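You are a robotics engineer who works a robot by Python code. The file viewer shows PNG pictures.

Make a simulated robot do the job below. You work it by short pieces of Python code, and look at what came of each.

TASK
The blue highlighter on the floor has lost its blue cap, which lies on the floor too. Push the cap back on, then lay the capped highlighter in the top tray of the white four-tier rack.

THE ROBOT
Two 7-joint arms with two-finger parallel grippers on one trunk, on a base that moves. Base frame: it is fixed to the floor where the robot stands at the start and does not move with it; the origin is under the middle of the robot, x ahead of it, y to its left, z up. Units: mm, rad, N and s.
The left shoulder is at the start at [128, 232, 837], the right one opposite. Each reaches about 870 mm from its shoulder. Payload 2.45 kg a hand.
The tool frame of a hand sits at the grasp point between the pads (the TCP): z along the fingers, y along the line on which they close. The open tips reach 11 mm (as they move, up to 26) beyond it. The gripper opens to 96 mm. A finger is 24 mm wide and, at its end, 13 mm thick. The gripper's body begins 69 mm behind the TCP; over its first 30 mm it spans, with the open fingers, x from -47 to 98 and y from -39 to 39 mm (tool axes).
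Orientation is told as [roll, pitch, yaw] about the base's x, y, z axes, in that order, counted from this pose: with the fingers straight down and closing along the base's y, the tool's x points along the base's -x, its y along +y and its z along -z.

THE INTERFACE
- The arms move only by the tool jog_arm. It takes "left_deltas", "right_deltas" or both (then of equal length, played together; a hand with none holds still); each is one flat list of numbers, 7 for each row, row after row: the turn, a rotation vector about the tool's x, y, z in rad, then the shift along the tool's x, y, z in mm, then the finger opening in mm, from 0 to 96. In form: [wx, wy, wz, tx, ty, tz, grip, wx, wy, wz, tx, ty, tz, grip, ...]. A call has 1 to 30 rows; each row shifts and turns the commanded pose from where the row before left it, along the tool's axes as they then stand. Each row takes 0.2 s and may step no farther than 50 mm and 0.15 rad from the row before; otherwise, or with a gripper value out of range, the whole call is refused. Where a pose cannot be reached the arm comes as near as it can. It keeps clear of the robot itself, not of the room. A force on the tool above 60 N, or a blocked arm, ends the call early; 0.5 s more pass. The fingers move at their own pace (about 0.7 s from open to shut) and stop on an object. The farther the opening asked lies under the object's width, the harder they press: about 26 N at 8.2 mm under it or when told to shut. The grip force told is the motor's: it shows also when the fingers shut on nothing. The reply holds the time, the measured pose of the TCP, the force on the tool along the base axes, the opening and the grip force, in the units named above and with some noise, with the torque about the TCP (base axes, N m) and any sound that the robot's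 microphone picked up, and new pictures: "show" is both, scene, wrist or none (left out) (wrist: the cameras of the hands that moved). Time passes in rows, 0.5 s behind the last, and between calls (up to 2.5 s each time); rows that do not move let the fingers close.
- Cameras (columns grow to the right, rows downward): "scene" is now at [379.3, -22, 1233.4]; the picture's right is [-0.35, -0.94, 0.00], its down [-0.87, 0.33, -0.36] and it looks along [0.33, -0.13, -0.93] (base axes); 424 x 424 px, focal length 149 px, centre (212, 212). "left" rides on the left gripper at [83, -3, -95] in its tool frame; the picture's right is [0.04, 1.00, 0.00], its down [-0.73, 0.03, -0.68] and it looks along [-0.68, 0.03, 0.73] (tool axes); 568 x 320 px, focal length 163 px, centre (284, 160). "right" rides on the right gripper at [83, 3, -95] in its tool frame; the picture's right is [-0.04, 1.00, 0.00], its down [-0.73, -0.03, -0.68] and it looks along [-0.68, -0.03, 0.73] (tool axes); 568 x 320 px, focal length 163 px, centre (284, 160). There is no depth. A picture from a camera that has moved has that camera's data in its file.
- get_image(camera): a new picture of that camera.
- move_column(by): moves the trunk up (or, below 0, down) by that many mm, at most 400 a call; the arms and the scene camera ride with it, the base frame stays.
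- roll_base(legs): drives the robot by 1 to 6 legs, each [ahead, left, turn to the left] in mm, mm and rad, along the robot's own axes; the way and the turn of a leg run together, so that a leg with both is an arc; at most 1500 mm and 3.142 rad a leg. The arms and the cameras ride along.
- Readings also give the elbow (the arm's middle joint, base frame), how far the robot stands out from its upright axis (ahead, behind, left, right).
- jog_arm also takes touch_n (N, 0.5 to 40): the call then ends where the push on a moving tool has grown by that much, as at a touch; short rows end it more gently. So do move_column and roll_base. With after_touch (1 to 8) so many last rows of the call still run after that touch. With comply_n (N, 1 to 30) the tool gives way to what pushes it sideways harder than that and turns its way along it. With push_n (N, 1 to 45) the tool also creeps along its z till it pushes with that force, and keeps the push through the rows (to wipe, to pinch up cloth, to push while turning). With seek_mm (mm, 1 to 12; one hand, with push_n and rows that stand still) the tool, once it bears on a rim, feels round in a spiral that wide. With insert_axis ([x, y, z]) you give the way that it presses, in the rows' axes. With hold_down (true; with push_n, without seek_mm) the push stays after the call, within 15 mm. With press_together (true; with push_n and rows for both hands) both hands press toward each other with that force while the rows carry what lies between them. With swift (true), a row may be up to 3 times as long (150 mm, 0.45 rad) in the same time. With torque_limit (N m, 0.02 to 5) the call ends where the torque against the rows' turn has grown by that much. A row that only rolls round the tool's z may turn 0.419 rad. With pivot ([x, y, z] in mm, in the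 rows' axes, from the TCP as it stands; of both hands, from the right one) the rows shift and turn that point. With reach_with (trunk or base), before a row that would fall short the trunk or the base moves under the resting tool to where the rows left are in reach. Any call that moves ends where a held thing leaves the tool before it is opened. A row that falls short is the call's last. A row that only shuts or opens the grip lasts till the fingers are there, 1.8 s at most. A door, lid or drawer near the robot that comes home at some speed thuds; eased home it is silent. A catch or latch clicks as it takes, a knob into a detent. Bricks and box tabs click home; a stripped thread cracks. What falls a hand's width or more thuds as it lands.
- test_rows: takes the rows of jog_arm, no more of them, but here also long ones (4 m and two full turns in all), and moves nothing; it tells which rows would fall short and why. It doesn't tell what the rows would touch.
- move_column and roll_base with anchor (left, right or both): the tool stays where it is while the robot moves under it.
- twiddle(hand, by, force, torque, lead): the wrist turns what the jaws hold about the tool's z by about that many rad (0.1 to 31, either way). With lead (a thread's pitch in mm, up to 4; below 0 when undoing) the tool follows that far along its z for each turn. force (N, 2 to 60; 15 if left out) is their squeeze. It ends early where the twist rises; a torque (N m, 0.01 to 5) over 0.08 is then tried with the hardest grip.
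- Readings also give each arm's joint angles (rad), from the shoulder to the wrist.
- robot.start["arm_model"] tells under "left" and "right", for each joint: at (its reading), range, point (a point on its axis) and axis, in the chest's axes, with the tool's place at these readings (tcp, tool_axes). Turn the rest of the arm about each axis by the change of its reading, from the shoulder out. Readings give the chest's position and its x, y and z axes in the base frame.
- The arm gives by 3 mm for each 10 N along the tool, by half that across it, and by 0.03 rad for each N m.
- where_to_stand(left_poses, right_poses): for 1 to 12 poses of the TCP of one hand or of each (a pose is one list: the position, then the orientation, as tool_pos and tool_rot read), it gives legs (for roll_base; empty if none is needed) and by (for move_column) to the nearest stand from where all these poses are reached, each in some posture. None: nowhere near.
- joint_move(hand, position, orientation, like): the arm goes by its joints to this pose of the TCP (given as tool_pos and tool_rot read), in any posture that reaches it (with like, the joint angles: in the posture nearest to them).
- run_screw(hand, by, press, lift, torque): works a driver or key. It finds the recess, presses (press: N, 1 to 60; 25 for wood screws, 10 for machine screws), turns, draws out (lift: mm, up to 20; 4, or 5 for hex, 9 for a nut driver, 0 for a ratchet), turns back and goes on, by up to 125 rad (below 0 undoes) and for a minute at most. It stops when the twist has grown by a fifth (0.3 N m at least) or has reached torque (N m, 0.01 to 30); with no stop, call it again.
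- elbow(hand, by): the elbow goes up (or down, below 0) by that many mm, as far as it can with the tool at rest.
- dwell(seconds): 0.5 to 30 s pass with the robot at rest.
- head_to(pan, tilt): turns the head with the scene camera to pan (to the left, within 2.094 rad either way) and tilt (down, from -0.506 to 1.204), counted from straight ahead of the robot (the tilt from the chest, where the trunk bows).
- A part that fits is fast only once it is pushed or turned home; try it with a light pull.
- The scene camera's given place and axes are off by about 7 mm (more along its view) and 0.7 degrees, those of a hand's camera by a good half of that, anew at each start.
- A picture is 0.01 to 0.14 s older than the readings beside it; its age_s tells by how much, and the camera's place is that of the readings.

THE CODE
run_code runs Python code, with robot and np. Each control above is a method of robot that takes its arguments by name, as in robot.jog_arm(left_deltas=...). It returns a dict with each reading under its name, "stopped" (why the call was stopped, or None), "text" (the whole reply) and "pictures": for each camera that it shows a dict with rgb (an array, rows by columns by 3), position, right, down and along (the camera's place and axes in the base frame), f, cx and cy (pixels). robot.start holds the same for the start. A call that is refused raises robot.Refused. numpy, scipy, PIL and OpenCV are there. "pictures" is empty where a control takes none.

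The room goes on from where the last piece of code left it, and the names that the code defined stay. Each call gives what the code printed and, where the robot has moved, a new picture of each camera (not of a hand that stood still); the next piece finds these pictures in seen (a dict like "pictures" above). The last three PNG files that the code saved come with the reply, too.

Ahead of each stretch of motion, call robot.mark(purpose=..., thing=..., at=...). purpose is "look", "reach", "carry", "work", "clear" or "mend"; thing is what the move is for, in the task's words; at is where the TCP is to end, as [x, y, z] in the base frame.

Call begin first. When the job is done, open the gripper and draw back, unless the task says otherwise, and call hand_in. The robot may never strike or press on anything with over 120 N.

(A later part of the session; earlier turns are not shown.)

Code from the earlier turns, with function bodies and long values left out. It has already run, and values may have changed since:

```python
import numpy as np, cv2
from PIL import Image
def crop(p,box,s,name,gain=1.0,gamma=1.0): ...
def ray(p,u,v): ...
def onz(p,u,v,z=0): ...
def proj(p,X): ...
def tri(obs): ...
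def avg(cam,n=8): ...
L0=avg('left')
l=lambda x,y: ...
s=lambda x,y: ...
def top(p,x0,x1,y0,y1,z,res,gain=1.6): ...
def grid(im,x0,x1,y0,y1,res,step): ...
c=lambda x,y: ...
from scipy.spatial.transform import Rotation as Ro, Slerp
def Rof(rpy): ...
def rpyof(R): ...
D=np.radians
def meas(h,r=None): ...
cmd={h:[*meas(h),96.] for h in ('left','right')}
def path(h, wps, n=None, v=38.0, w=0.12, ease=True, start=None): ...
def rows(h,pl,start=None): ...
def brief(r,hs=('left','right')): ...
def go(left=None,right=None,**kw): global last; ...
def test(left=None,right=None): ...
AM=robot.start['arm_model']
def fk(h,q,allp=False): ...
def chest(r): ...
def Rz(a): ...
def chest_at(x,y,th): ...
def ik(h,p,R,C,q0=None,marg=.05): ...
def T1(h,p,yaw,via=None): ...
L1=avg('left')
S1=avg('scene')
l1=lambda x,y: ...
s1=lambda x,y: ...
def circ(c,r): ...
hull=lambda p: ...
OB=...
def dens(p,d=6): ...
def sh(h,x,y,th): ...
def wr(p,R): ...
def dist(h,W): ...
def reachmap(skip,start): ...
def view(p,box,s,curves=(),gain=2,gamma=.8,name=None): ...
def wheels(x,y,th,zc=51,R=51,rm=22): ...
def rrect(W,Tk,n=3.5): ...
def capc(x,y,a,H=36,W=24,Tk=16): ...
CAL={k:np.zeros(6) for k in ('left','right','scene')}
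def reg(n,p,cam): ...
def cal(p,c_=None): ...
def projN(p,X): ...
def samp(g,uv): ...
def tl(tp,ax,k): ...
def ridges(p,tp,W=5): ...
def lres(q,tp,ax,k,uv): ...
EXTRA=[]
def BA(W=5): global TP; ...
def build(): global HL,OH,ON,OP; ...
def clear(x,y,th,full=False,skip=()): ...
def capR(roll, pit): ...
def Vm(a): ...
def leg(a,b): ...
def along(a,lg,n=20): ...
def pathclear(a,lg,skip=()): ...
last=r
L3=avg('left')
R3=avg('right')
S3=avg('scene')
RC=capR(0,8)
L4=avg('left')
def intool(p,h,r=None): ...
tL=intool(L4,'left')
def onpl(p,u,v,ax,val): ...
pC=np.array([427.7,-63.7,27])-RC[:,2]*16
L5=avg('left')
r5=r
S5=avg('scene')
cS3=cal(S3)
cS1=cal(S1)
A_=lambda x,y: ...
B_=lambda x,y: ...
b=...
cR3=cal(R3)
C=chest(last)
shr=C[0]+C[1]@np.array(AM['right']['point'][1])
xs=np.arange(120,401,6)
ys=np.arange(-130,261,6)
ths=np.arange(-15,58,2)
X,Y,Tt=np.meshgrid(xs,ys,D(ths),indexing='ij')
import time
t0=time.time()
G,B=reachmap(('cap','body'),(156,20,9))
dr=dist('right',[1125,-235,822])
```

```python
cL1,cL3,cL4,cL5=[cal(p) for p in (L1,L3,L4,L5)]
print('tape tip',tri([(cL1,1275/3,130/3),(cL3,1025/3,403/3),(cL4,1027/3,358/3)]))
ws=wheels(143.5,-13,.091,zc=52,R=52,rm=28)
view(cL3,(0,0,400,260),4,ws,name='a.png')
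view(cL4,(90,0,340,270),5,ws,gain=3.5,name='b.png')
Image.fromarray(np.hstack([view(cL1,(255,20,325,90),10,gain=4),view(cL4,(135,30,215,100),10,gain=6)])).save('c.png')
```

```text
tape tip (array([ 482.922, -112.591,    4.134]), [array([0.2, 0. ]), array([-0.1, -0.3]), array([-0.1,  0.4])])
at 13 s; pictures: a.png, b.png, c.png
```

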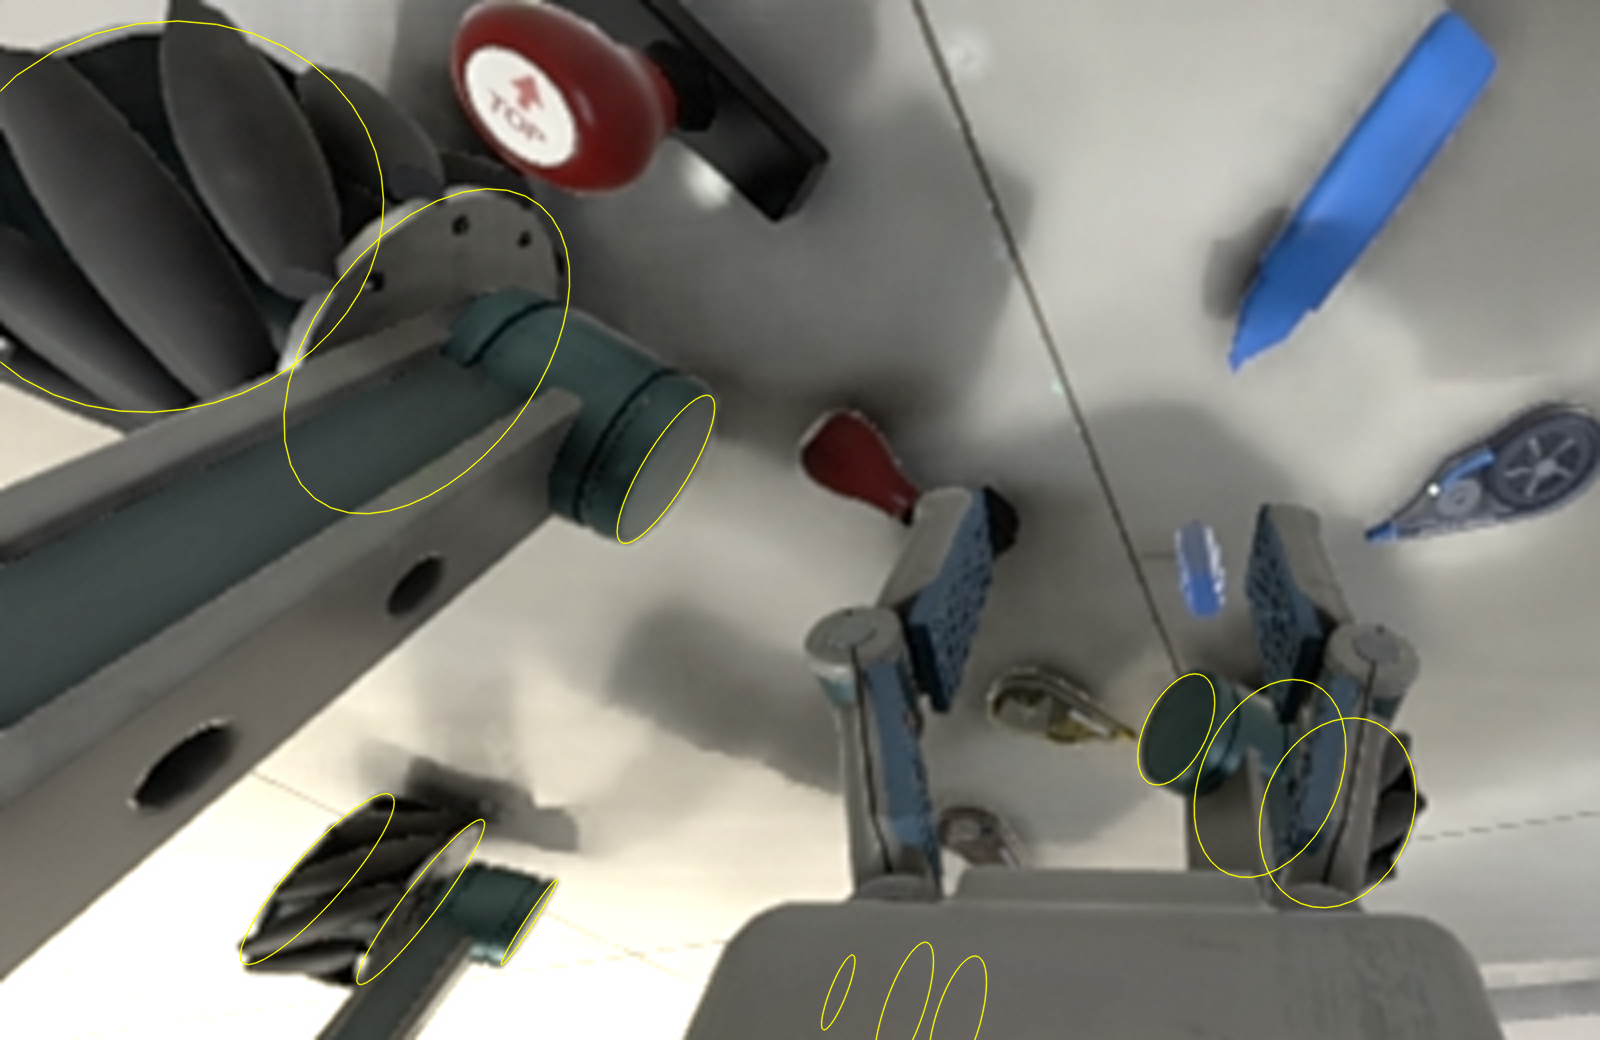

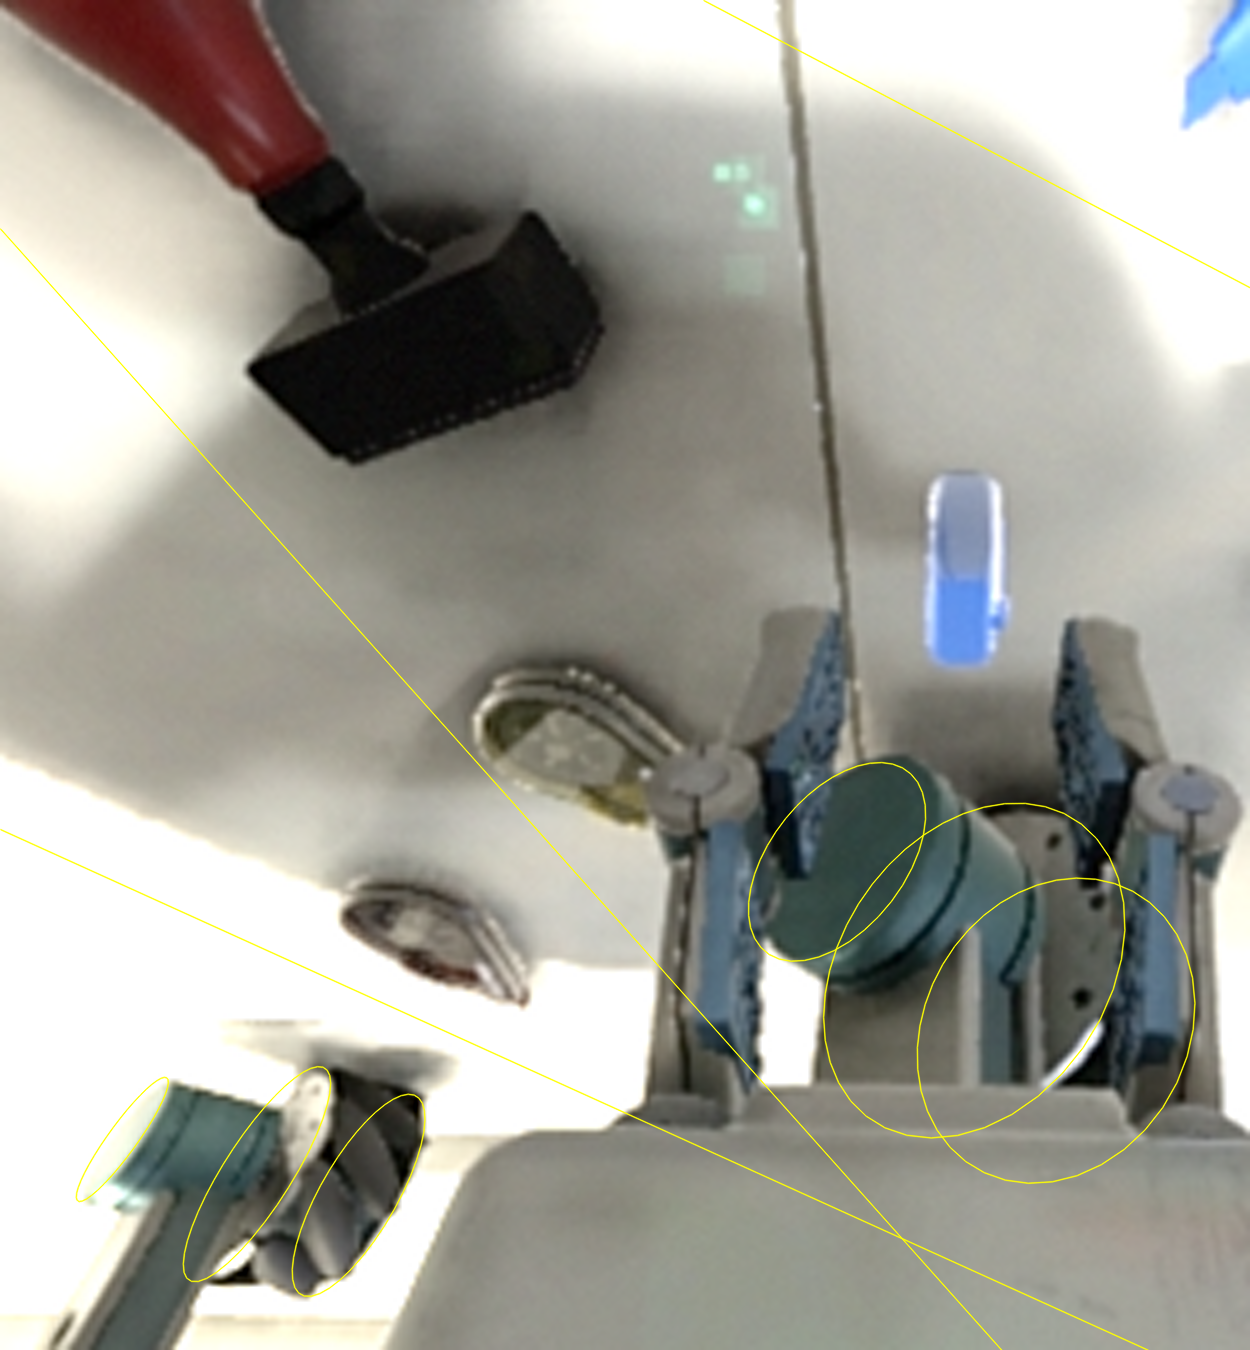

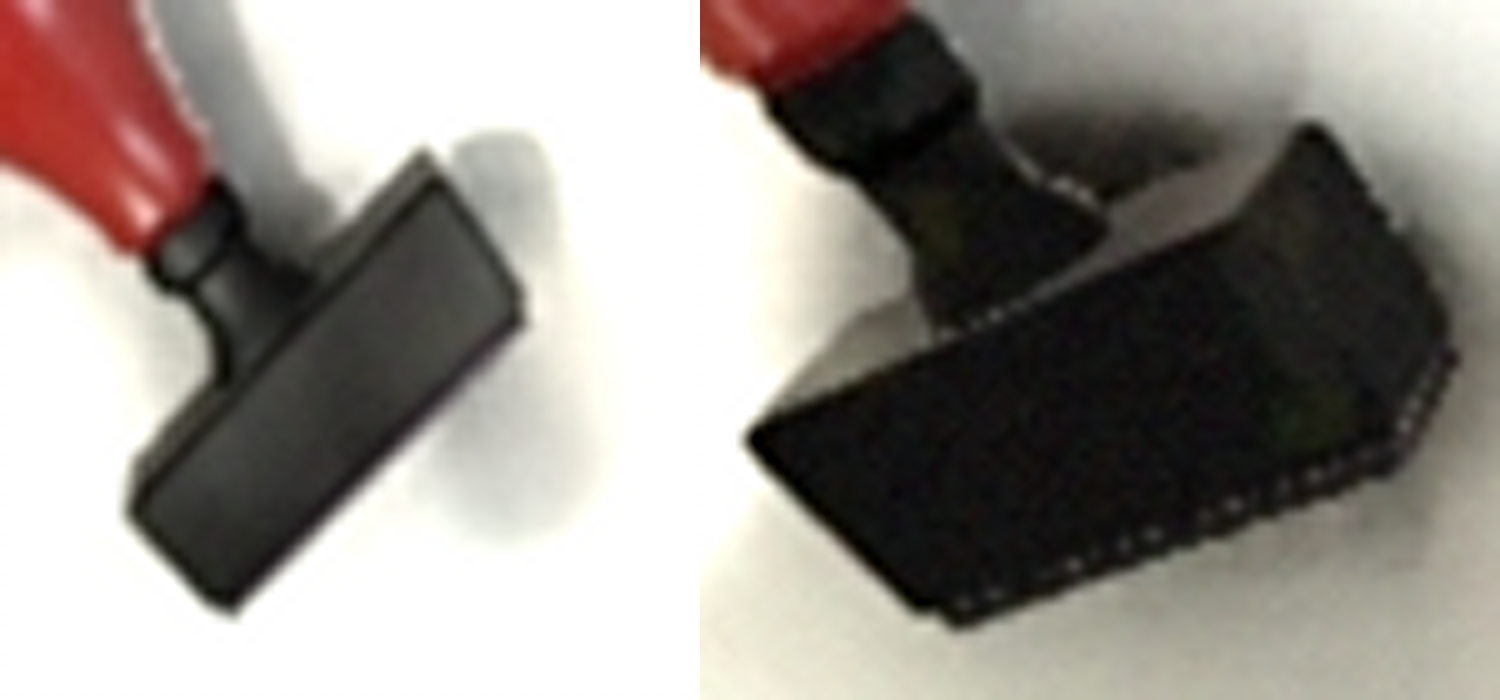

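```python
a_=lambda x,y:(cL1,255+x/10,20+y/10);b_=lambda x,y:(cL4,135+(x-700)/10,30+y/10)
cs=[tri([a_(*a),b_(*b)]) for a,b in (((527,318),(1395,470)),((232,615),(958,632)),((126,510),(742,438)),((425,145),(1312,118)))]
for c_ in cs: print(c_)
OB['st1']=([tuple(c_[0][:2]) for c_ in cs],28)
OB['blu']=(circ((547,-133),25)+[(497,-107),(497,-123),(520,-101)],15);OB['blutip']=([(482,-110),(482,-115),(497,-107),(497,-123)],11);build()
from scipy.optimize import differential_evolution, minimize
SK=('cap','body')
def route(pts,skip=SK,n=10):
    return np.array([clear(*q,skip=skip) for a,b in zip(pts[:-1],pts[1:]) for q in along(np.array(a),leg(np.array(a),b),n)])
Wb=wr([548,-2,27],Rof([0,D(-10),D(10)]));Wr=wr([1145,-205,790],Rof([0,D(-10),D(-5)]))
def unpack(x): return [np.array([x[i],x[i+1],D(x[i+2])]) for i in range(0,len(x),3)]
def cost(x):
    p=unpack(x);c_=route(p);cb=clear(*p[0],skip=('cap',))
    return 3*np.log(np.exp(-c_/3).sum())+.3*max(0,32-cb)+.3*max(0,32-c_[-1])+max(0,np.linalg.norm(sh('right',*p[0])-Wb)-650)+.3*max(0,np.linalg.norm(sh('right',*p[-1])-Wr)-635)+.004*sum(np.linalg.norm((b-a)*[1,1,290]) for a,b in zip(p[:-1],p[1:]))
best=None
for x0 in ([150,0,15,140,-20,30,260,20,35],[150,0,15,125,-20,28,170,-30,36,260,10,37],[150,20,10,160,80,5,215,150,3,330,150,10],[150,10,12,140,-10,25,190,10,28,260,20,35]):
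    s_=minimize(cost,x0,method='Nelder-Mead',options=dict(maxfev=2500,adaptive=True,initial_simplex=np.vstack([x0,np.array(x0)+np.diag([12,12,3]*(len(x0)//3))])))
    p=unpack(s_.x);print(round(s_.fun,1),s_.x.round(),route(p).min().round(1))
    for a,b in zip(p[:-1],p[1:]): print('    ',pathclear(a,leg(a,b),SK))
```

```text
(array([383.664,   3.911,  20.707]), [array([0.1, 0.2]), array([-0.2, -0.3])])
(array([332.3  ,  12.035,  19.02 ]), [array([0.1, 0.1]), array([-0.1, -0.1])])
(array([334.769,  31.747,  20.93 ]), [array([-0.1, -0.1]), array([0.1, 0.2])])
(array([388.27 ,  24.178,   1.095]), [array([-0.3, -0.4]), array([0.5, 0.8])])
-9.0 [138.  17.  13. 141. -21.  28. 263.  15.  37.] 15.9
     {'yel': 37, 'blu': 27, 'st1': 16, 'strip': 22, 'blutip': 17, 'knob': 48}
     {'yel': 61, 'blu': 20, 'st1': 16, 'strip': 22, 'knob': 48, 'blutip': 15, 'red': 61, 'hl': 32, 'st2': 69, 'pens': 68}
-10.4 [131.   4.  17. 112.  -1.  19. 224. -24.  43. 250. -30.  44.] 15.4
     {'yel': 22, 'blu': 58, 'st1': 29, 'strip': 22, 'knob': 56, 'blutip': 51}
     {'yel': 22, 'st1': 15, 'strip': 22, 'knob': 48, 'blutip': 14, 'blu': 20, 'hl': 51, 'st2': 61}
     {'blu': 36, 'st1': 52, 'st2': 61, 'knob': 67, 'hl': 44, 'blutip': 48}
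0.2 [166.  43.   7. 173.  41.   6. 225. 158.   5. 373. 156.   2.] 11.0
     {'yel': 50, 'blu': 48, 'st1': 43, 'st2': 27, 'clip': 51, 'knob2': 24, 'blutip': 39}
     {'yel': 57, 'blu': 25, 'st1': 16, 'st2': 19, 'clip': 23, 'knob2': 24, 'blutip': 16, 'knob': 41, 'red': 69}
     {'red': 15, 'blu': 43, 'st1': 22, 'st2': 51, 'clip': 22, 'knob': 44, 'blutip': 52, 'hl': 10, 'mag': 27, 'pens': 10}
-11.0 [131.   2.  17. 120.  -3.  20. 255.  28.  37. 266.   9.  34.] 14.9
     {'yel': 31, 'blu': 58, 'st1': 25, 'strip': 25, 'knob': 54, 'blutip': 50}
     {'yel': 31, 'blu': 18, 'st1': 14, 'strip': 25, 'knob': 47, 'blutip': 13, 'red': 41, 'hl': 24, 'st2': 62}
     {'red': 69, 'blu': 32, 'st2': 52, 'hl': 24, 'pens': 51, 'blutip': 60, 'clip': 62}
at 13 s; pictures: none, as the robot has not moved
```

```python
Wb=wr([548,-2,27.5],Rof([0,D(-8),D(10)]));Wr=wr([1145,-205,790],Rof([0,D(-8),D(-5)]))
x0=[128,2,17.5,245,-15,42]
s_=minimize(cost,x0,method='Nelder-Mead',options=dict(maxfev=1500,adaptive=True,initial_simplex=np.vstack([x0,np.array(x0)+np.diag([8,8,2]*2)])))
p=unpack(s_.x);print(s_.x.round(1),pathclear(p[0],leg(*p),SK),clear(*p[0],True,('cap',)),np.linalg.norm(sh('right',*p[0])-Wb),np.linalg.norm(sh('right',*p[1])-Wr))
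now=np.array(last['robot x, y, heading']);print(pathclear(now,leg(now,p[0]),('cap',)))
# object frames: columns e (from cap's top toward the body's tail), w (width), n (thickness)
pL,RL=meas('left',r5)
u60=np.array([np.cos(D(60)),np.sin(D(60)),0]);e_=np.array([0,0,-1.]);n_=np.array([u60[1],-u60[0],0])
FC=RL.T@np.c_[e_,np.cross(n_,e_),n_];oC=RL.T@(np.array([426.5,-63.2,0])-pL);print(FC,oC)
RB=Rof([0,D(-8),D(10)]);pB=np.array([545,-2.5,27.5])
FB=RB.T@Rz(D(10));oB=RB.T@(np.array([521.5,-6.5,7.5])-pB);print(FB,oB)
Cb=chest_at(0,0,0)
for al,be,pos in ((-50,20,(420,-40,300)),(-65,30,(420,-40,300)),(-75,35,(420,-40,280)),(-60,30,(430,-60,230))):
    F=Ro.from_euler('ZY',[D(al),D(be)]).as_matrix();print(al,be,pos)
    Rl=F@FC.T;Rr=F@FB.T
    print('  ',ik('left',pos-Rl@oC,Rl,Cb,q0=[.83,.2,-1.3,1.3,.3,-1.2,-1.3]),Ro.from_matrix(Rl@(Rz(-.09)@RL).T).magnitude(),ik('right',pos-Rr@oB,Rr,Cb))
```

```text
[113.7  -0.7  20.2 242.6 -80.3  56.8] {'yel': 25, 'blu': 20, 'st1': 16, 'strip': 16, 'knob': 49, 'blutip': 14, 'wall': 50, 'hl': 42, 'st2': 59} {'yel': 25, 'blu': 66, 'st1': 23, 'strip': 23, 'knob': 50, 'blutip': 56} 645.2961619511393 640.4065406992434
{'yel': 25, 'st2': 34, 'strip': 23, 'knob': 28, 'knob2': 32, 'st1': 23, 'blutip': 56, 'blu': 66}
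[[ 0.14   0.99  -0.001]
 [ 0.001  0.001  1.   ]
 [ 0.99  -0.14  -0.001]] [ 5.673 -0.665 41.515]
[[-0.99  -0.    -0.139]
 [-0.     1.     0.   ]
 [ 0.139  0.    -0.99 ]] [26.389  0.142 16.488]
-50 20 (420, -40, 300)
   (array([ 0.553,  0.572, -1.035,  1.739,  0.172, -0.003, -1.427]), np.float64(0.0)) 1.2454590994908734 (array([ 0.61 , -0.059, -0.341,  1.727,  0.153, -1.837,  1.253]), np.float64(0.0))
-65 30 (420, -40, 300)
   (array([ 1.098,  0.698, -1.565,  1.783,  0.415, -0.103, -1.33 ]), np.float64(0.0)) 1.1586883597465987 (array([ 0.562, -0.095, -0.18 ,  1.728,  0.281, -1.809,  1.372]), np.float64(0.0))
-75 35 (420, -40, 280)
   (array([ 0.727,  0.529, -0.936,  1.685,  1.288, -0.667, -2.584]), np.float64(0.0)) 1.1692054319746992 (array([ 0.511, -0.115, -0.092,  1.691,  0.345, -1.701,  1.429]), np.float64(0.0))
-60 30 (430, -60, 230)
   (array([ 0.941,  0.529, -1.449,  1.499,  0.299, -0.013, -1.311]), np.float64(0.0)) 1.125644703930448 (array([ 0.634, -0.023, -0.2  ,  1.448,  0.35 , -1.62 ,  1.244]), np.float64(0.0))
at 13 s; pictures: none, as the robot has not moved
```

```python
for pos in ((450,-60,280),(400,-20,280)):
 for al,be in ((-30,0),(-45,0),(-85,10),(-90,25),(-90,45),(-80,55),(-100,40)):
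    F=Ro.from_euler('ZY',[D(al),D(be)]).as_matrix()
    Rl=F@FC.T;Rr=F@FB.T
    a=ik('left',pos-Rl@oC,Rl,Cb,q0=[.83,.2,-1.3,1.3,.3,-1.2,-1.3]);b=ik('right',pos-Rr@oB,Rr,Cb)
    print(al,be,pos,a[0].round(2),a[1],round(Ro.from_matrix(Rl@(Rz(-.09)@RL).T).magnitude(),2),b[0].round(2),b[1])
for B_s,C_s in (((125,0,18),(255,-25,44)),((122,0,18.5),(250,-35,46)),((128,0,18),(260,-10,41))):
    p=unpack(B_s+C_s);print(pathclear(p[0],leg(*p),SK),clear(*p[0],True,('cap',)),np.linalg.norm(sh('right',*p[0])-Wb),np.linalg.norm(sh('right',*p[1])-Wr))
```

```text
-30 0 (450, -60, 280) [ 1.14  0.23 -2.18  1.24 -1.37 -1.31  0.82] 0.0 1.57 [ 0.64  0.03 -0.55  1.71 -0.07 -1.68  1.06] 0.0
-45 0 (450, -60, 280) [ 0.59  0.34 -1.02  1.23  0.21  0.62 -1.57] 0.0 1.58 [ 0.62 -0.02 -0.5   1.71 -0.14 -1.7   1.26] 0.0
-85 10 (450, -60, 280) [ 0.71  0.35 -0.71  1.46  1.57 -0.91 -2.95] 64.1 1.61 [ 0.53 -0.18 -0.24  1.73 -0.15 -1.72  1.69] 0.0
-90 25 (450, -60, 280) [ 0.86  0.39 -0.88  1.42  1.57 -0.94 -2.95] 23.5 1.45 [ 0.5  -0.19 -0.06  1.75  0.11 -1.66  1.63] 0.0
-90 45 (450, -60, 280) [ 0.93  0.36 -0.93  1.52  1.21 -1.05 -2.61] 0.0 1.22 [ 0.51 -0.12  0.08  1.64  0.53 -1.6   1.49] 0.0
-80 55 (450, -60, 280) [ 1.03  0.41 -1.13  1.65  0.97 -0.99 -2.1 ] 0.0 0.98 [ 0.61 -0.03  0.06  1.43  0.77 -1.66  1.33] 0.0
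-100 40 (450, -60, 280) [ 0.92  0.27 -0.79  1.36  1.31 -1.24 -2.93] 0.0 1.4 [ 0.44 -0.21  0.1   1.75  0.37 -1.55  1.61] 0.0
-30 0 (400, -20, 280) [ 1.1   0.32 -2.24  1.34 -1.43 -1.4   0.79] 0.0 1.57 [ 0.54 -0.02 -0.64  1.77 -0.17 -1.69  1.13] 0.0
-45 0 (400, -20, 280) [ 0.47  0.45 -1.    1.33  0.21  0.67 -1.61] 0.0 1.58 [ 0.51 -0.07 -0.59  1.77 -0.24 -1.71  1.33] 0.0
-85 10 (400, -20, 280) [ 1.18  0.58 -1.72  1.26 -0.01  0.77 -1.03] 0.0 1.61 [ 0.4  -0.23 -0.33  1.81 -0.25 -1.69  1.74] 0.0
-90 25 (400, -20, 280) [ 0.74  0.52 -0.86  1.59  1.57 -0.91 -2.95] 24.5 1.45 [ 0.35 -0.26 -0.14  1.85  0.01 -1.62  1.65] 0.0
-90 45 (400, -20, 280) [ 0.85  0.54 -0.98  1.71  1.23 -0.97 -2.57] 0.0 1.22 [ 0.36 -0.2   0.02  1.76  0.45 -1.57  1.5 ] 0.0
-80 55 (400, -20, 280) [ 0.98  0.58 -1.21  1.84  0.94 -0.92 -2.02] 0.0 0.98 [ 0.47 -0.1   0.02  1.58  0.7  -1.63  1.36] 0.0
-100 40 (400, -20, 280) [ 0.81  0.43 -0.82  1.57  1.34 -1.19 -2.9 ] 0.0 1.4 [ 0.28 -0.3   0.04  1.85  0.29 -1.5   1.6 ] 0.0
{'yel': 33, 'blu': 7, 'st1': 27, 'strip': 30, 'knob': 60, 'blutip': 2, 'hl': 37} {'yel': 33, 'blu': 61, 'st1': 32, 'strip': 30, 'knob': 62, 'blutip': 53} 645.8363838645906 637.9153872441681
{'yel': 31, 'blu': 11, 'st1': 25, 'strip': 28, 'knob': 57, 'blutip': 5, 'hl': 39, 'st2': 69} {'yel': 31, 'blu': 62, 'st1': 30, 'strip': 28, 'knob': 59, 'blutip': 54} 645.8187520434161 640.1448401280492
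{'yel': 36, 'blu': 5, 'st1': 27, 'strip': 31, 'knob': 60, 'blutip': 1, 'red': 66, 'hl': 37, 'pens': 67} {'yel': 36, 'blu': 58, 'st1': 33, 'strip': 31, 'knob': 63, 'blutip': 50} 644.9233039640256 637.5317892834015
at 13 s; pictures: none, as the robot has not moved
```

```python
def W(p,st=None):
    st=last['robot x, y, heading'] if st is None else st
    return np.array([st[0],st[1],0])+Rz(st[2])@np.array(p,float)
def Winv(p,st): return Rz(-st[2])@(np.array(p,float)-[st[0],st[1],0])
now=np.array(last['robot x, y, heading']);SB=np.array([121,0,D(18.5)])
Frob=Ro.from_euler('ZY',[D(-74),D(55)]).as_matrix();Mrob=np.array([420,-45,270.])
F=Rz(now[2])@Frob;Rl=F@FC.T;pl_=W(Mrob)-F[:,0]*95-Rl@oC
plL=path('left',[(pC+[3,6,60],RC,0),(pl_,Rl,0)],v=36,w=.12)
Rr=Rz(now[2]-SB[2])@RB;pr=W(Winv(pB-RB[:,2]*62,SB))
plR=path('right',[(pr,Rr,50)],n=len(plL))
print(len(plL),pl_,pr,[int(np.linalg.norm(a[0]-b[0])) for a,b in zip(plL,plR)])
def handpts(p,R): return np.array([p+R@np.array(q) for q in [(0,0,20),(0,0,-30),(0,0,-85),(85,0,-95),(60,0,-140),(0,0,-150),(0,0,-207)]])
from scipy.spatial.distance import cdist
print([int(cdist(handpts(*a[:2]),handpts(*b[:2])).min()) for a,b in zip(plL,plR)])
test(left=plL,right=plR)
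```

```text
12 [537.109  52.897 382.547] [ 545.762 -112.589   88.897] [323, 285, 249, 220, 200, 191, 197, 215, 242, 277, 312, 337]
[235, 207, 201, 196, 186, 172, 155, 154, 154, 152, 157, 169]
every row is in reach
at 13 s; pictures: scene
```

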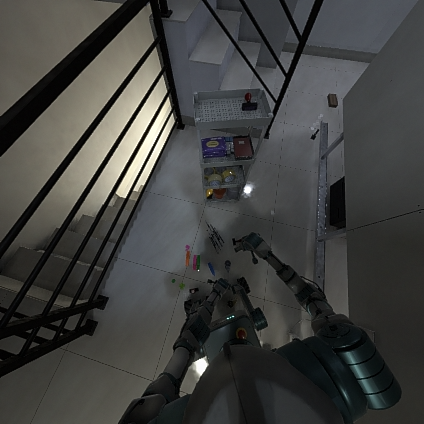

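```python
robot.mark(purpose='carry',thing='blue cap',at=[float(a) for a in pl_])
r=go(left=plL,right=plR)
R6=avg('right');reg('R6',R6,'right')
if not r['stopped'] and r['left_gripper_width']>12:
    now=np.array(last['robot x, y, heading']);lg=leg(now,SB);print(now,lg,pathclear(now,lg,('cap',)))
    robot.mark(purpose='reach',thing='blue highlighter',at=[float(a) for a in pB])
    r=robot.roll_base(legs=[lg]);last=r;brief(r);print(r['robot x, y, heading'])
    cmd['left'][:2]=meas('left');cmd['right'][:2]=meas('right')
    R7=avg('right');reg('R7',R7,'right');L7=avg('left');reg('L7',L7,'left');r7=r
    crop(R7,(0,0,568,320),3,'a.png',2.2,0.75);crop(L7,(0,0,568,320),3,'b.png',2.2,0.75)
```

```text
t 16.3 stopped: None
left [535.9, 51.0, 383.5] [0.614, -0.115, -2.853] F [0.0, 0.1, -0.6] M [-0.01, 0.0, 0.01] w 16.8 25.2 q [1.047, 0.733, -1.211, 2.103, 0.89, -0.969, -1.759] elb [364.4, 450.5, 580.2]
right [546.3, -112.9, 88.8] [-0.002, -0.144, -0.064] F [-0.6, 0.2, 0.2] M [0.0, -0.01, 0.02] w 49.2 0.0 q [0.501, 0.091, -0.496, 1.178, -0.068, -0.941, 0.696] elb [294.3, -252.9, 478.0]
left joints allow a turn about the tool's z of [2.967, -5.236]
right joints allow a turn about the tool's z of [1.047, -5.236]
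[142.6   -12.      0.088] [-18.740809465038552, 16.19126127318846, 0.23488591161895098] {'yel': 30, 'st2': 34, 'strip': 28, 'knob': 28, 'knob2': 32, 'st1': 30, 'blutip': 55, 'blu': 63}
t 17.8 stopped: None
left [487.6, 153.4, 383.7] [0.617, -0.113, -2.615] F [0.7, -1.0, -0.2] M [-0.02, 0.01, 0.02] w 16.8 25.2 q [1.047, 0.731, -1.211, 2.103, 0.888, -0.97, -1.758] elb [225.6, 500.0, 582.8]
right [537.0, -3.6, 89.8] [-0.005, -0.143, 0.174] F [0.7, -0.9, 0.2] M [0.0, 0.01, -0.01] w 49.2 0.1 q [0.501, 0.091, -0.494, 1.176, -0.066, -0.941, 0.695] elb [325.1, -195.9, 478.5]
[120.9, -2.9, 0.334]
at 18 s; pictures: scene, right, left, a.png, b.png
```

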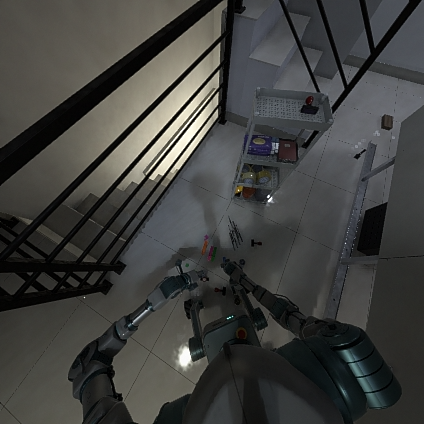

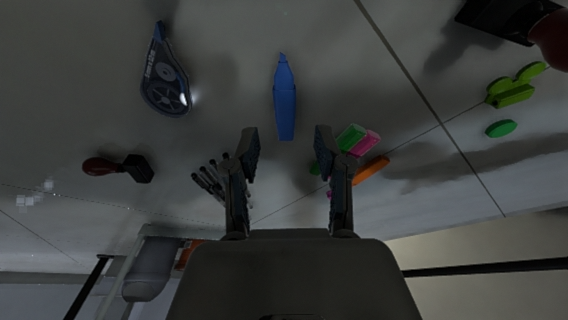

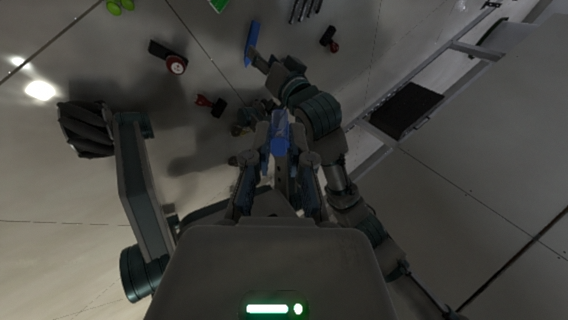

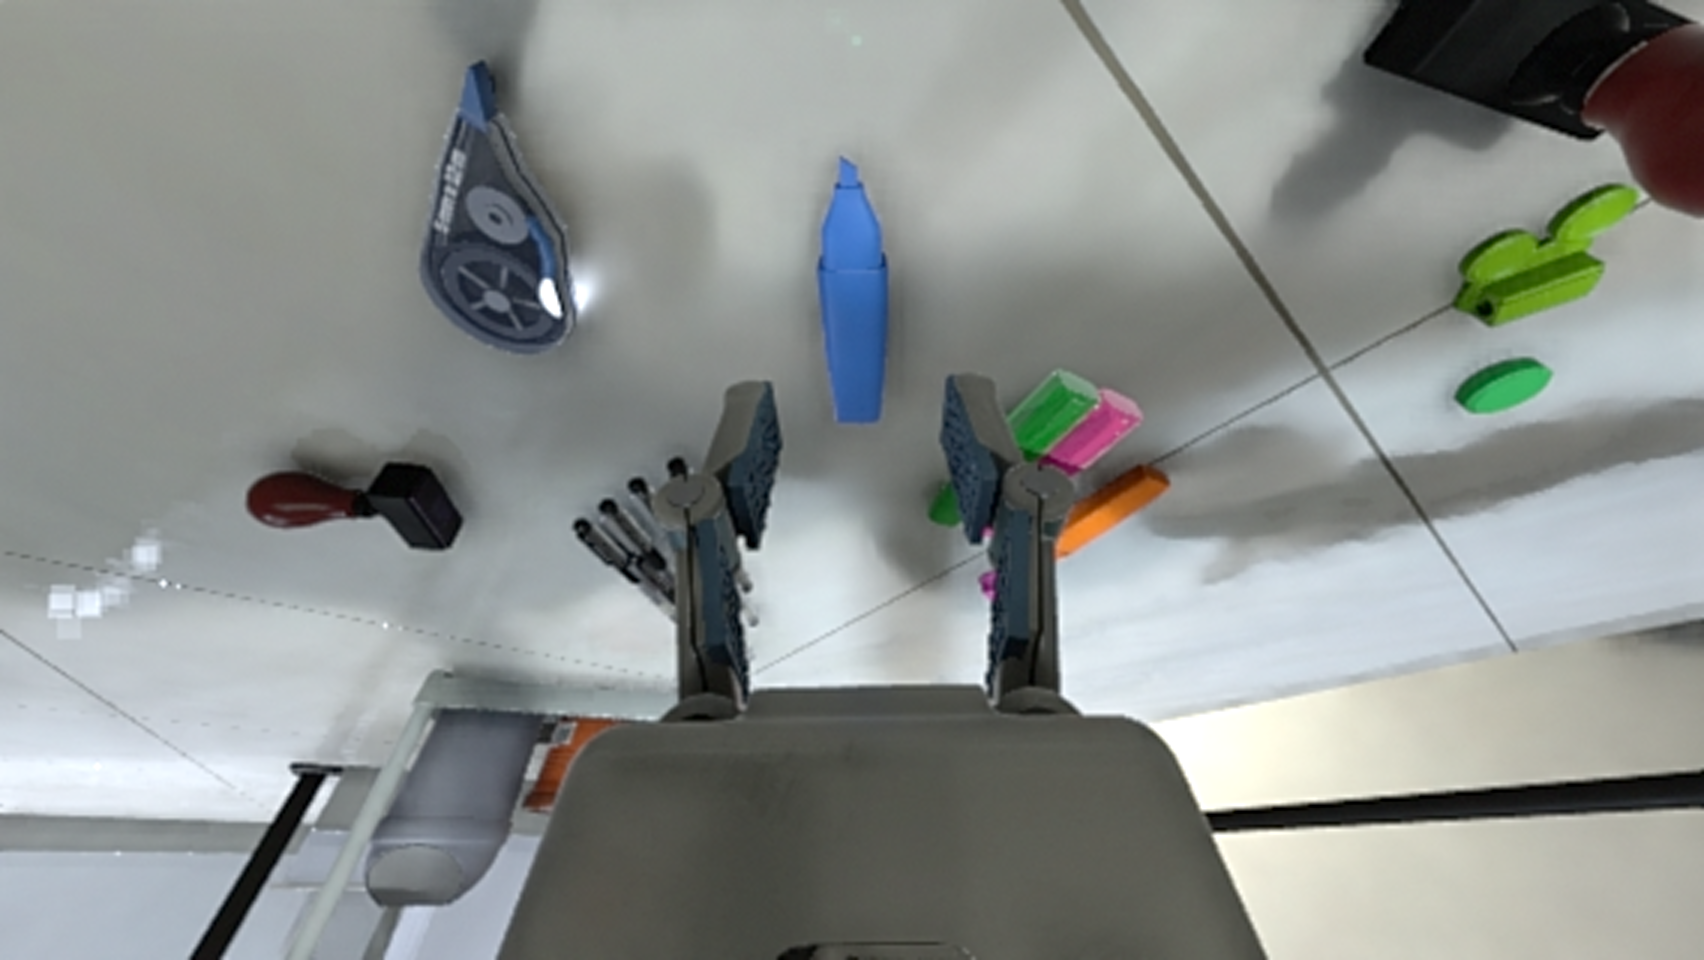

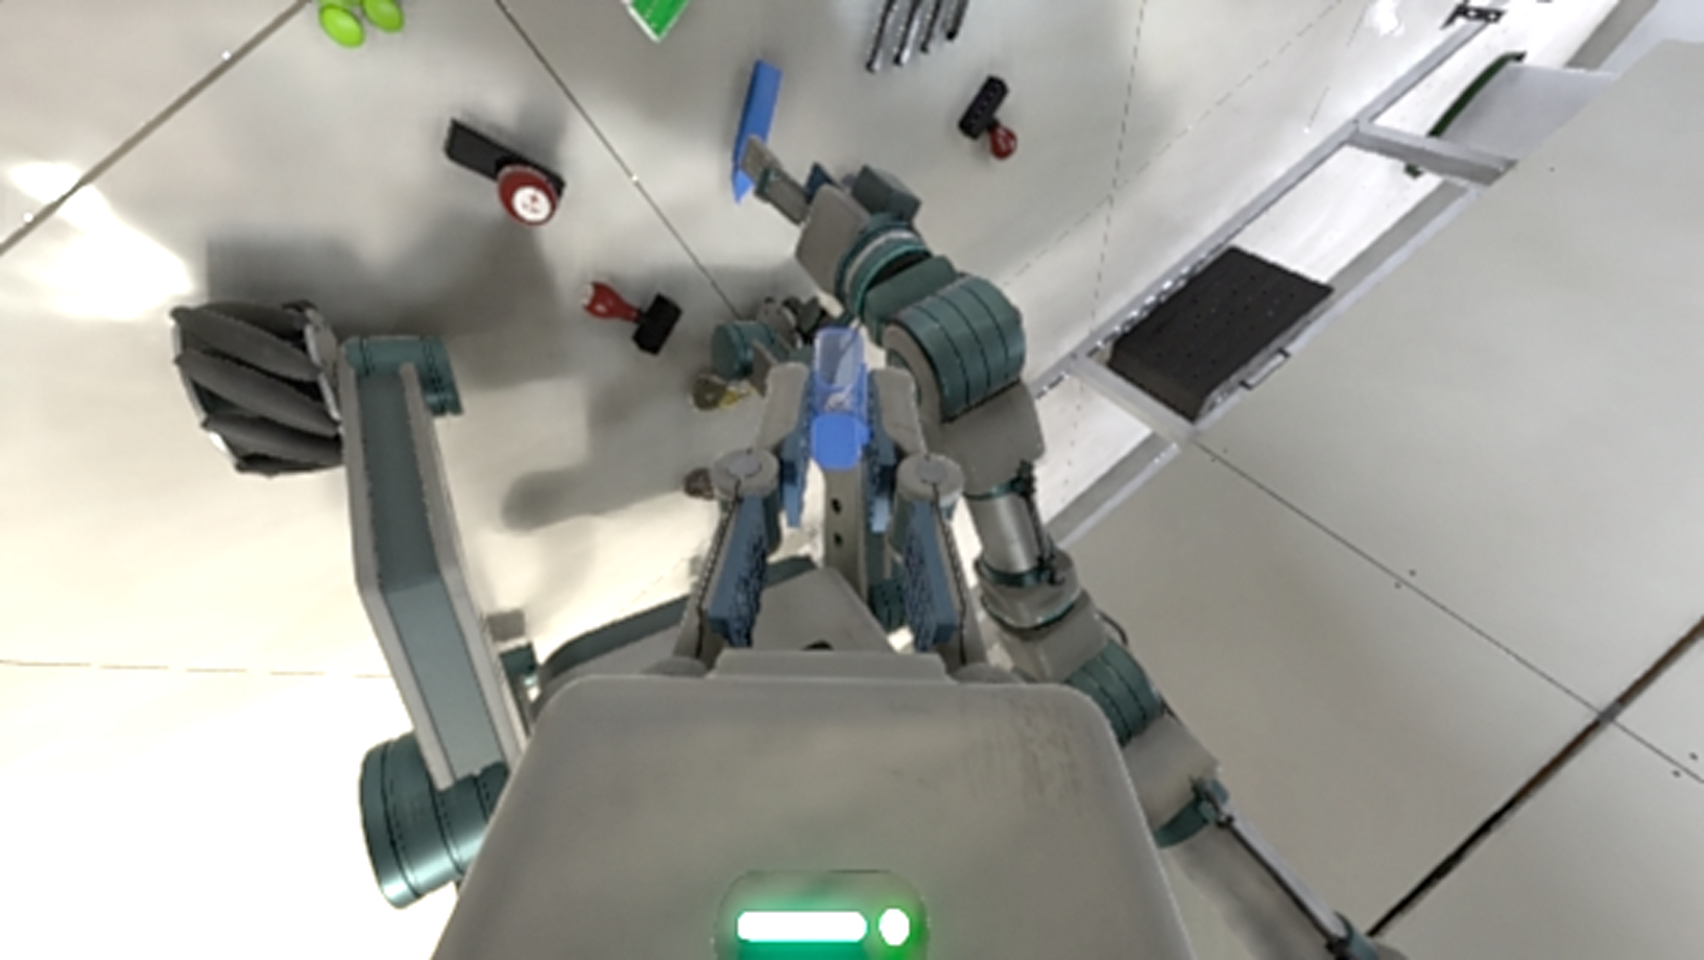

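```python
BA(2.5)
cR7=cal(R7);cR6=cal(R6)
b=(480.,610.,-40.,40.)
Image.fromarray(np.hstack([grid(top(cal(p),*b,7.5,.15,2.3),*b,.15,10) for p in (R7,R6,L3)])).save('a.png')
tR=intool(R7,'right',r7);c_=cal(tR)
print(onpl(c_,772/3,382/3,0,11),onpl(c_,946/3,376/3,0,11))
view(cR7,(255,45,315,150),10,name='b.png',gain=2.3);
u,v=proj(cR6,[540,-3,7]).astype(int);view(cR6,(u-50,v-60,u+50,v+50),10,name='c.png',gain=2.3);print(u-50,v-60)
```

```text
left [ 2.159  1.955 -8.107 -0.002  0.002 -0.006] [0.776 0.943 0.628 0.002 0.002 0.001]
right [ 0.361  0.419 -3.979 -0.001  0.004 -0.003] [0.805 0.625 0.535 0.001 0.001 0.001]
scene [ 1.997 -1.044  1.22   0.003 -0.002 -0.003] [3.116 3.275 2.439 0.003 0.002 0.002]
[547.984 211.387  -0.516 598.27  598.952] 22.959474679382428
L0 [(0, 0, 97, 0.28, 0.28), (0, -1, 78, -0.17, 0.19), (1, 0, 102, 0.11, 0.12), (1, 1, 53, -0.3, 0.3)]
L1 [(0, -1, 73, 0.32, 0.32), (1, 0, 65, 0.04, 0.05), (1, -1, 19, -0.07, 0.07)]
L2 [(0, -1, 56, 0.17, 0.17), (1, 0, 69, 0.07, 0.07), (1, -1, 15, 0.05, 0.09)]
R0 [(0, 0, 51, 0.23, 0.23), (0, -1, 63, 0.12, 0.12), (1, 0, 115, -0.11, 0.12), (1, 1, 110, -0.03, 0.18)]
R2 [(0, 0, 45, -0.13, 0.13), (0, -1, 66, -0.13, 0.13), (1, 0, 102, 0.17, 0.17), (1, 1, 106, 0.26, 0.26)]
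S1 [(0, 0, 87, -0.13, 0.13), (0, -1, 46, -0.02, 0.1), (1, 0, 128, 0.0, 0.12), (1, 1, 130, -0.01, 0.11), (1, -1, 95, 0.01, 0.09)]
S2 [(0, 0, 95, -0.12, 0.12), (0, -1, 42, -0.01, 0.11), (1, 0, 108, -0.0, 0.0), (1, 1, 130, -0.01, 0.02), (1, -1, 97, 0.0, 0.01)]
L3 [(0, -1, 39, 0.02, 0.05), (1, 0, 20, 0.02, 0.02)]
R3 [(0, 0, 41, -0.09, 0.1), (0, -1, 68, 0.26, 0.26), (1, 0, 54, -0.0, 0.09), (1, 1, 117, 0.04, 0.16)]
S3 [(0, 0, 54, -0.08, 0.08), (0, -1, 83, 0.02, 0.11), (1, 0, 89, -0.02, 0.02), (1, 1, 147, -0.0, 0.03), (1, -1, 85, 0.11, 0.11)]
L4 [(0, -1, 13, -0.54, 0.54)]
R6 [(0, 0, 22, -0.08, 0.1), (0, -1, 17, -0.3, 0.3)]
R7 [(0, 0, 28, 0.04, 0.06), (1, 0, 25, -0.07, 0.08)]
L7 [(0, 0, 12, -0.04, 0.04), (0, -1, 20, -0.13, 0.13), (1, 0, 26, -0.19, 0.2), (1, 1, 48, -0.42, 0.42), (1, -1, 25, -0.14, 0.16)]
[ 11.    -22.843  25.947] [11.    27.477 26.378]
338 24
at 18 s; pictures: a.png, b.png, c.png
```

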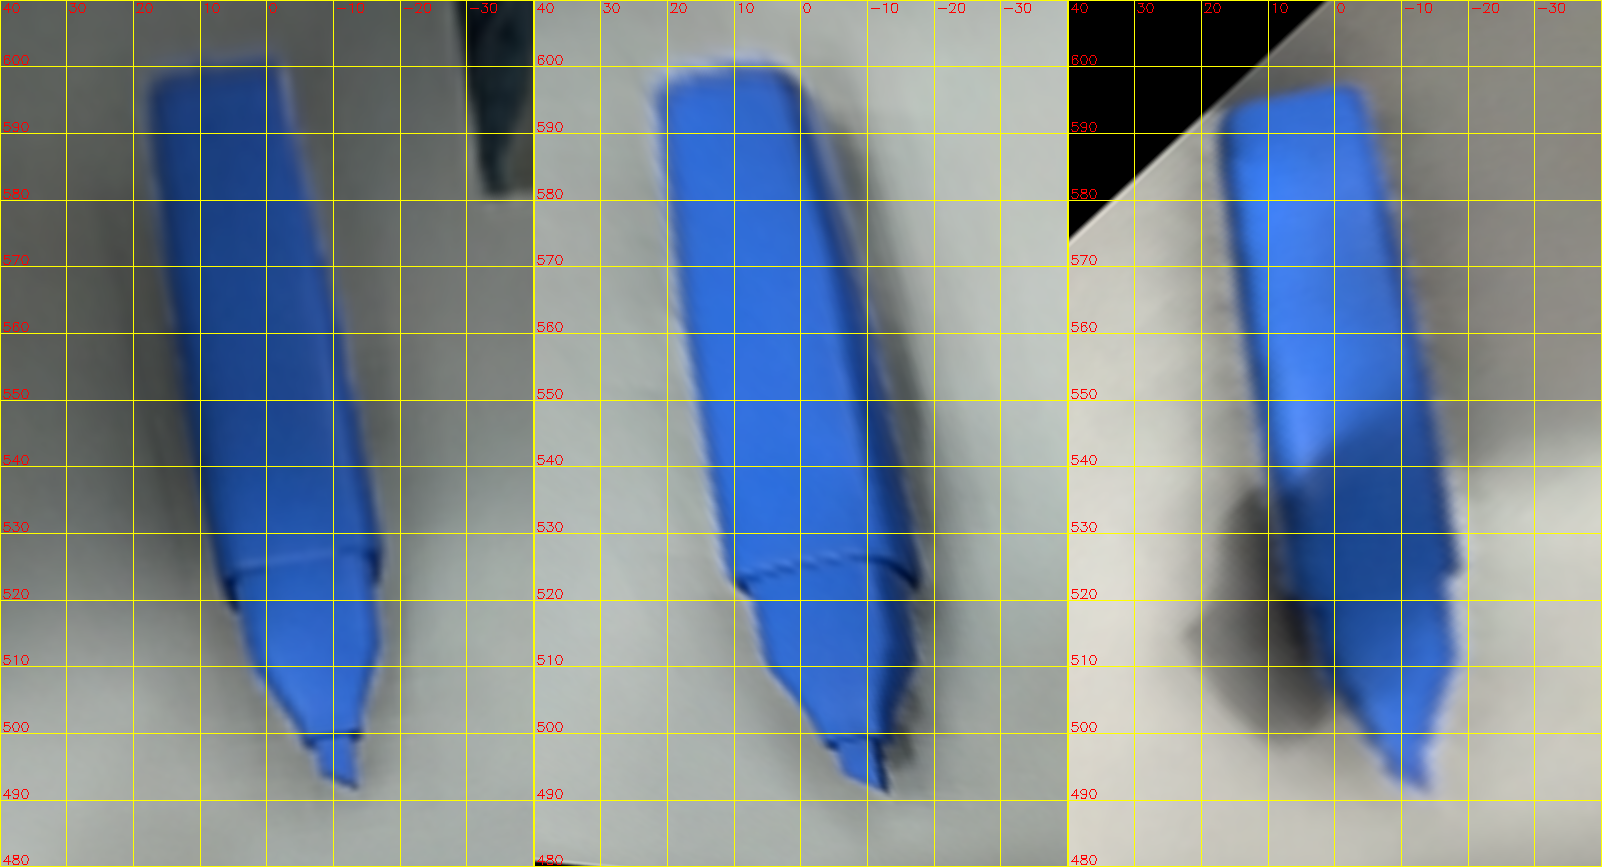

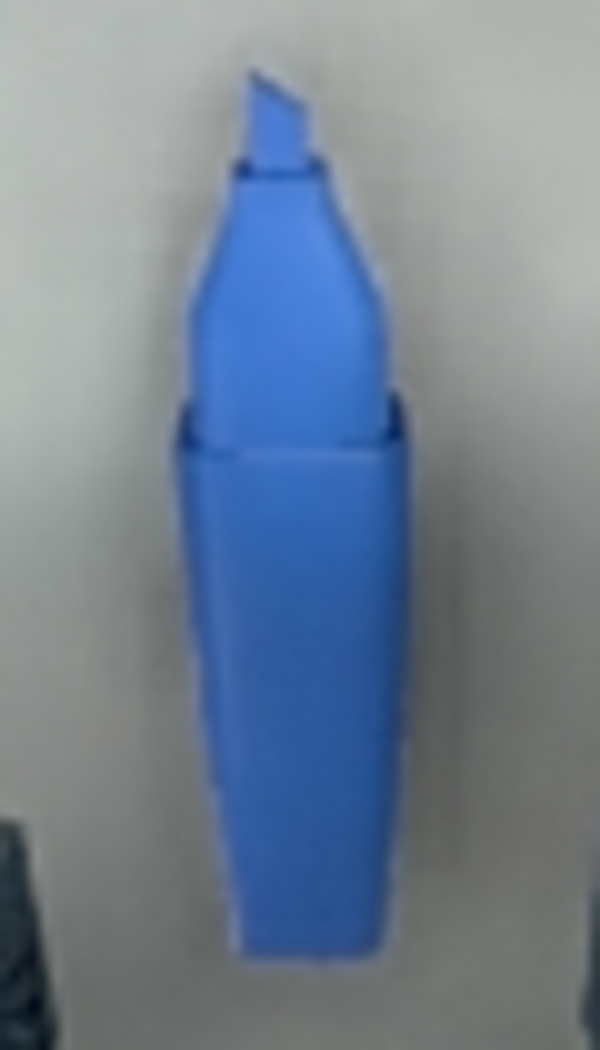

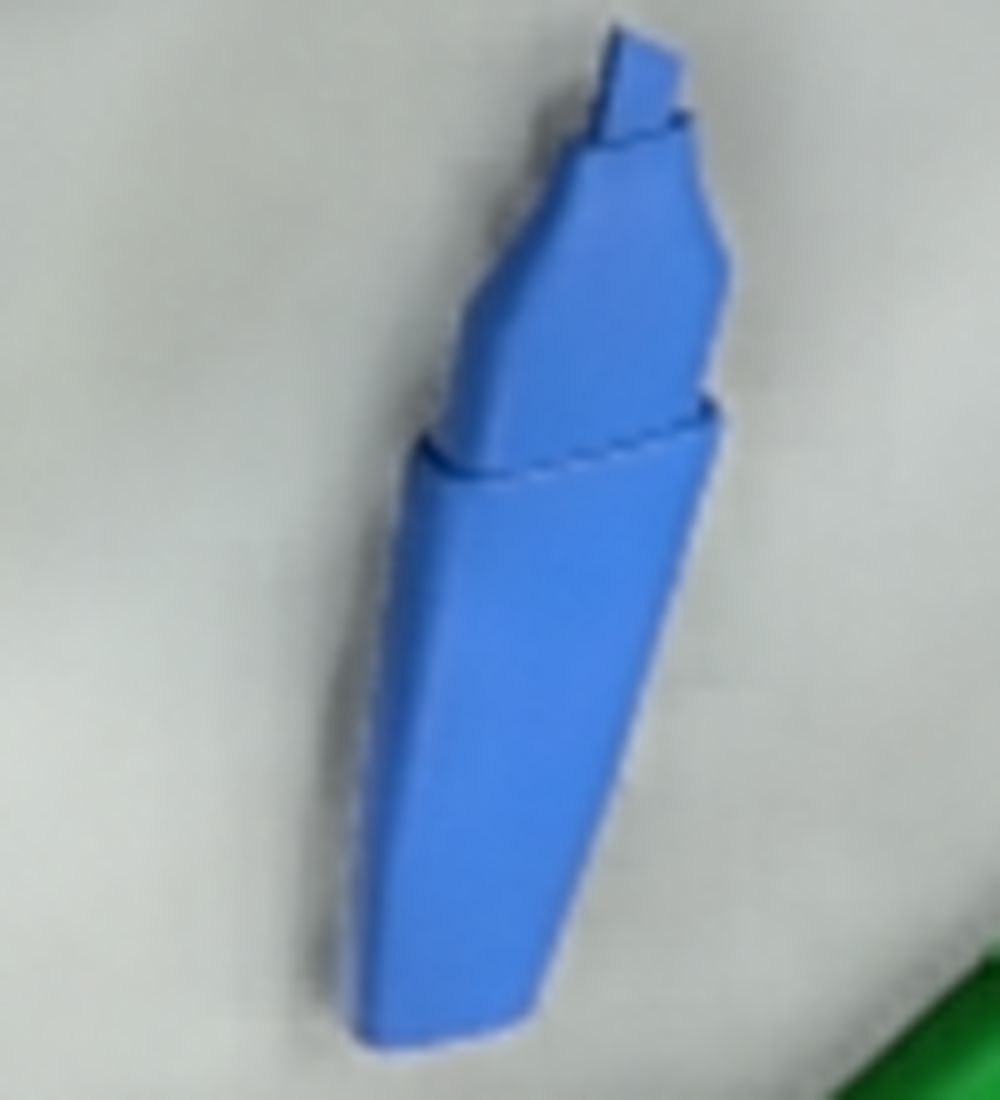

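```python
def fing(cs):
    a=cal(tR,cs['right']);b=cal(tL,cs['left'])
    p1,p2=onpl(a,772/3,382/3,0,11),onpl(a,946/3,376/3,0,11);q1,q2=onpl(b,775/3,369/3,0,11),onpl(b,908/3,373/3,0,11)
    return np.array([(p1[1]+p2[1])/2/.4,(q1[1]+q2[1])/2/.4,(p1[2]+p2[2]-q1[2]-q2[2]+1.5)/2/1.])
EXTRA[:]=[fing]
import io,contextlib
with contextlib.redirect_stdout(io.StringIO()): BA(2.5)
print(CAL,fing(CAL))
pB=np.array([545,-2.9,7.5])-RB[:,2]*21.5;print(pB)
pl=path('right',[(pB,RB,42)],n=5)
test(right=pl)
robot.mark(purpose='reach',thing='blue highlighter',at=[float(a) for a in pB])
r=go(right=pl)
R8=avg('right');R8['cam']='right';r8=r
view(cal(R8),(220,40,350,200),7,name='a.png',gain=2.6);
```

```text
{'left': array([ 2.784,  1.596, -8.419, -0.003,  0.001, -0.005]), 'right': array([-1.558,  0.619, -4.379, -0.001,  0.004, -0.001]), 'scene': array([ 2.268, -1.654, -0.572,  0.004, -0.001, -0.002])} [1.115 0.098 0.435]
[542.053  -3.42   28.791]
every row is in reach
t 20.1 stopped: None
left [487.5, 153.8, 383.6] [0.617, -0.114, -2.615] F [0.3, -0.1, -0.3] M [-0.01, -0.01, -0.02] w 16.8 25.6 q [1.045, 0.733, -1.211, 2.105, 0.89, -0.969, -1.759] elb [225.6, 500.0, 582.8]
right [540.3, -3.5, 28.4] [0.001, -0.144, 0.173] F [-0.3, 1.2, -1.0] M [0.02, -0.02, 0.01] w 43.4 0.0 q [0.66, 0.003, -0.489, 0.719, -0.08, -0.66, 0.707] elb [368.0, -150.0, 481.8]
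right joints allow a turn about the tool's z of [2.967, -4.887]
at 20 s; pictures: scene, right, a.png
```

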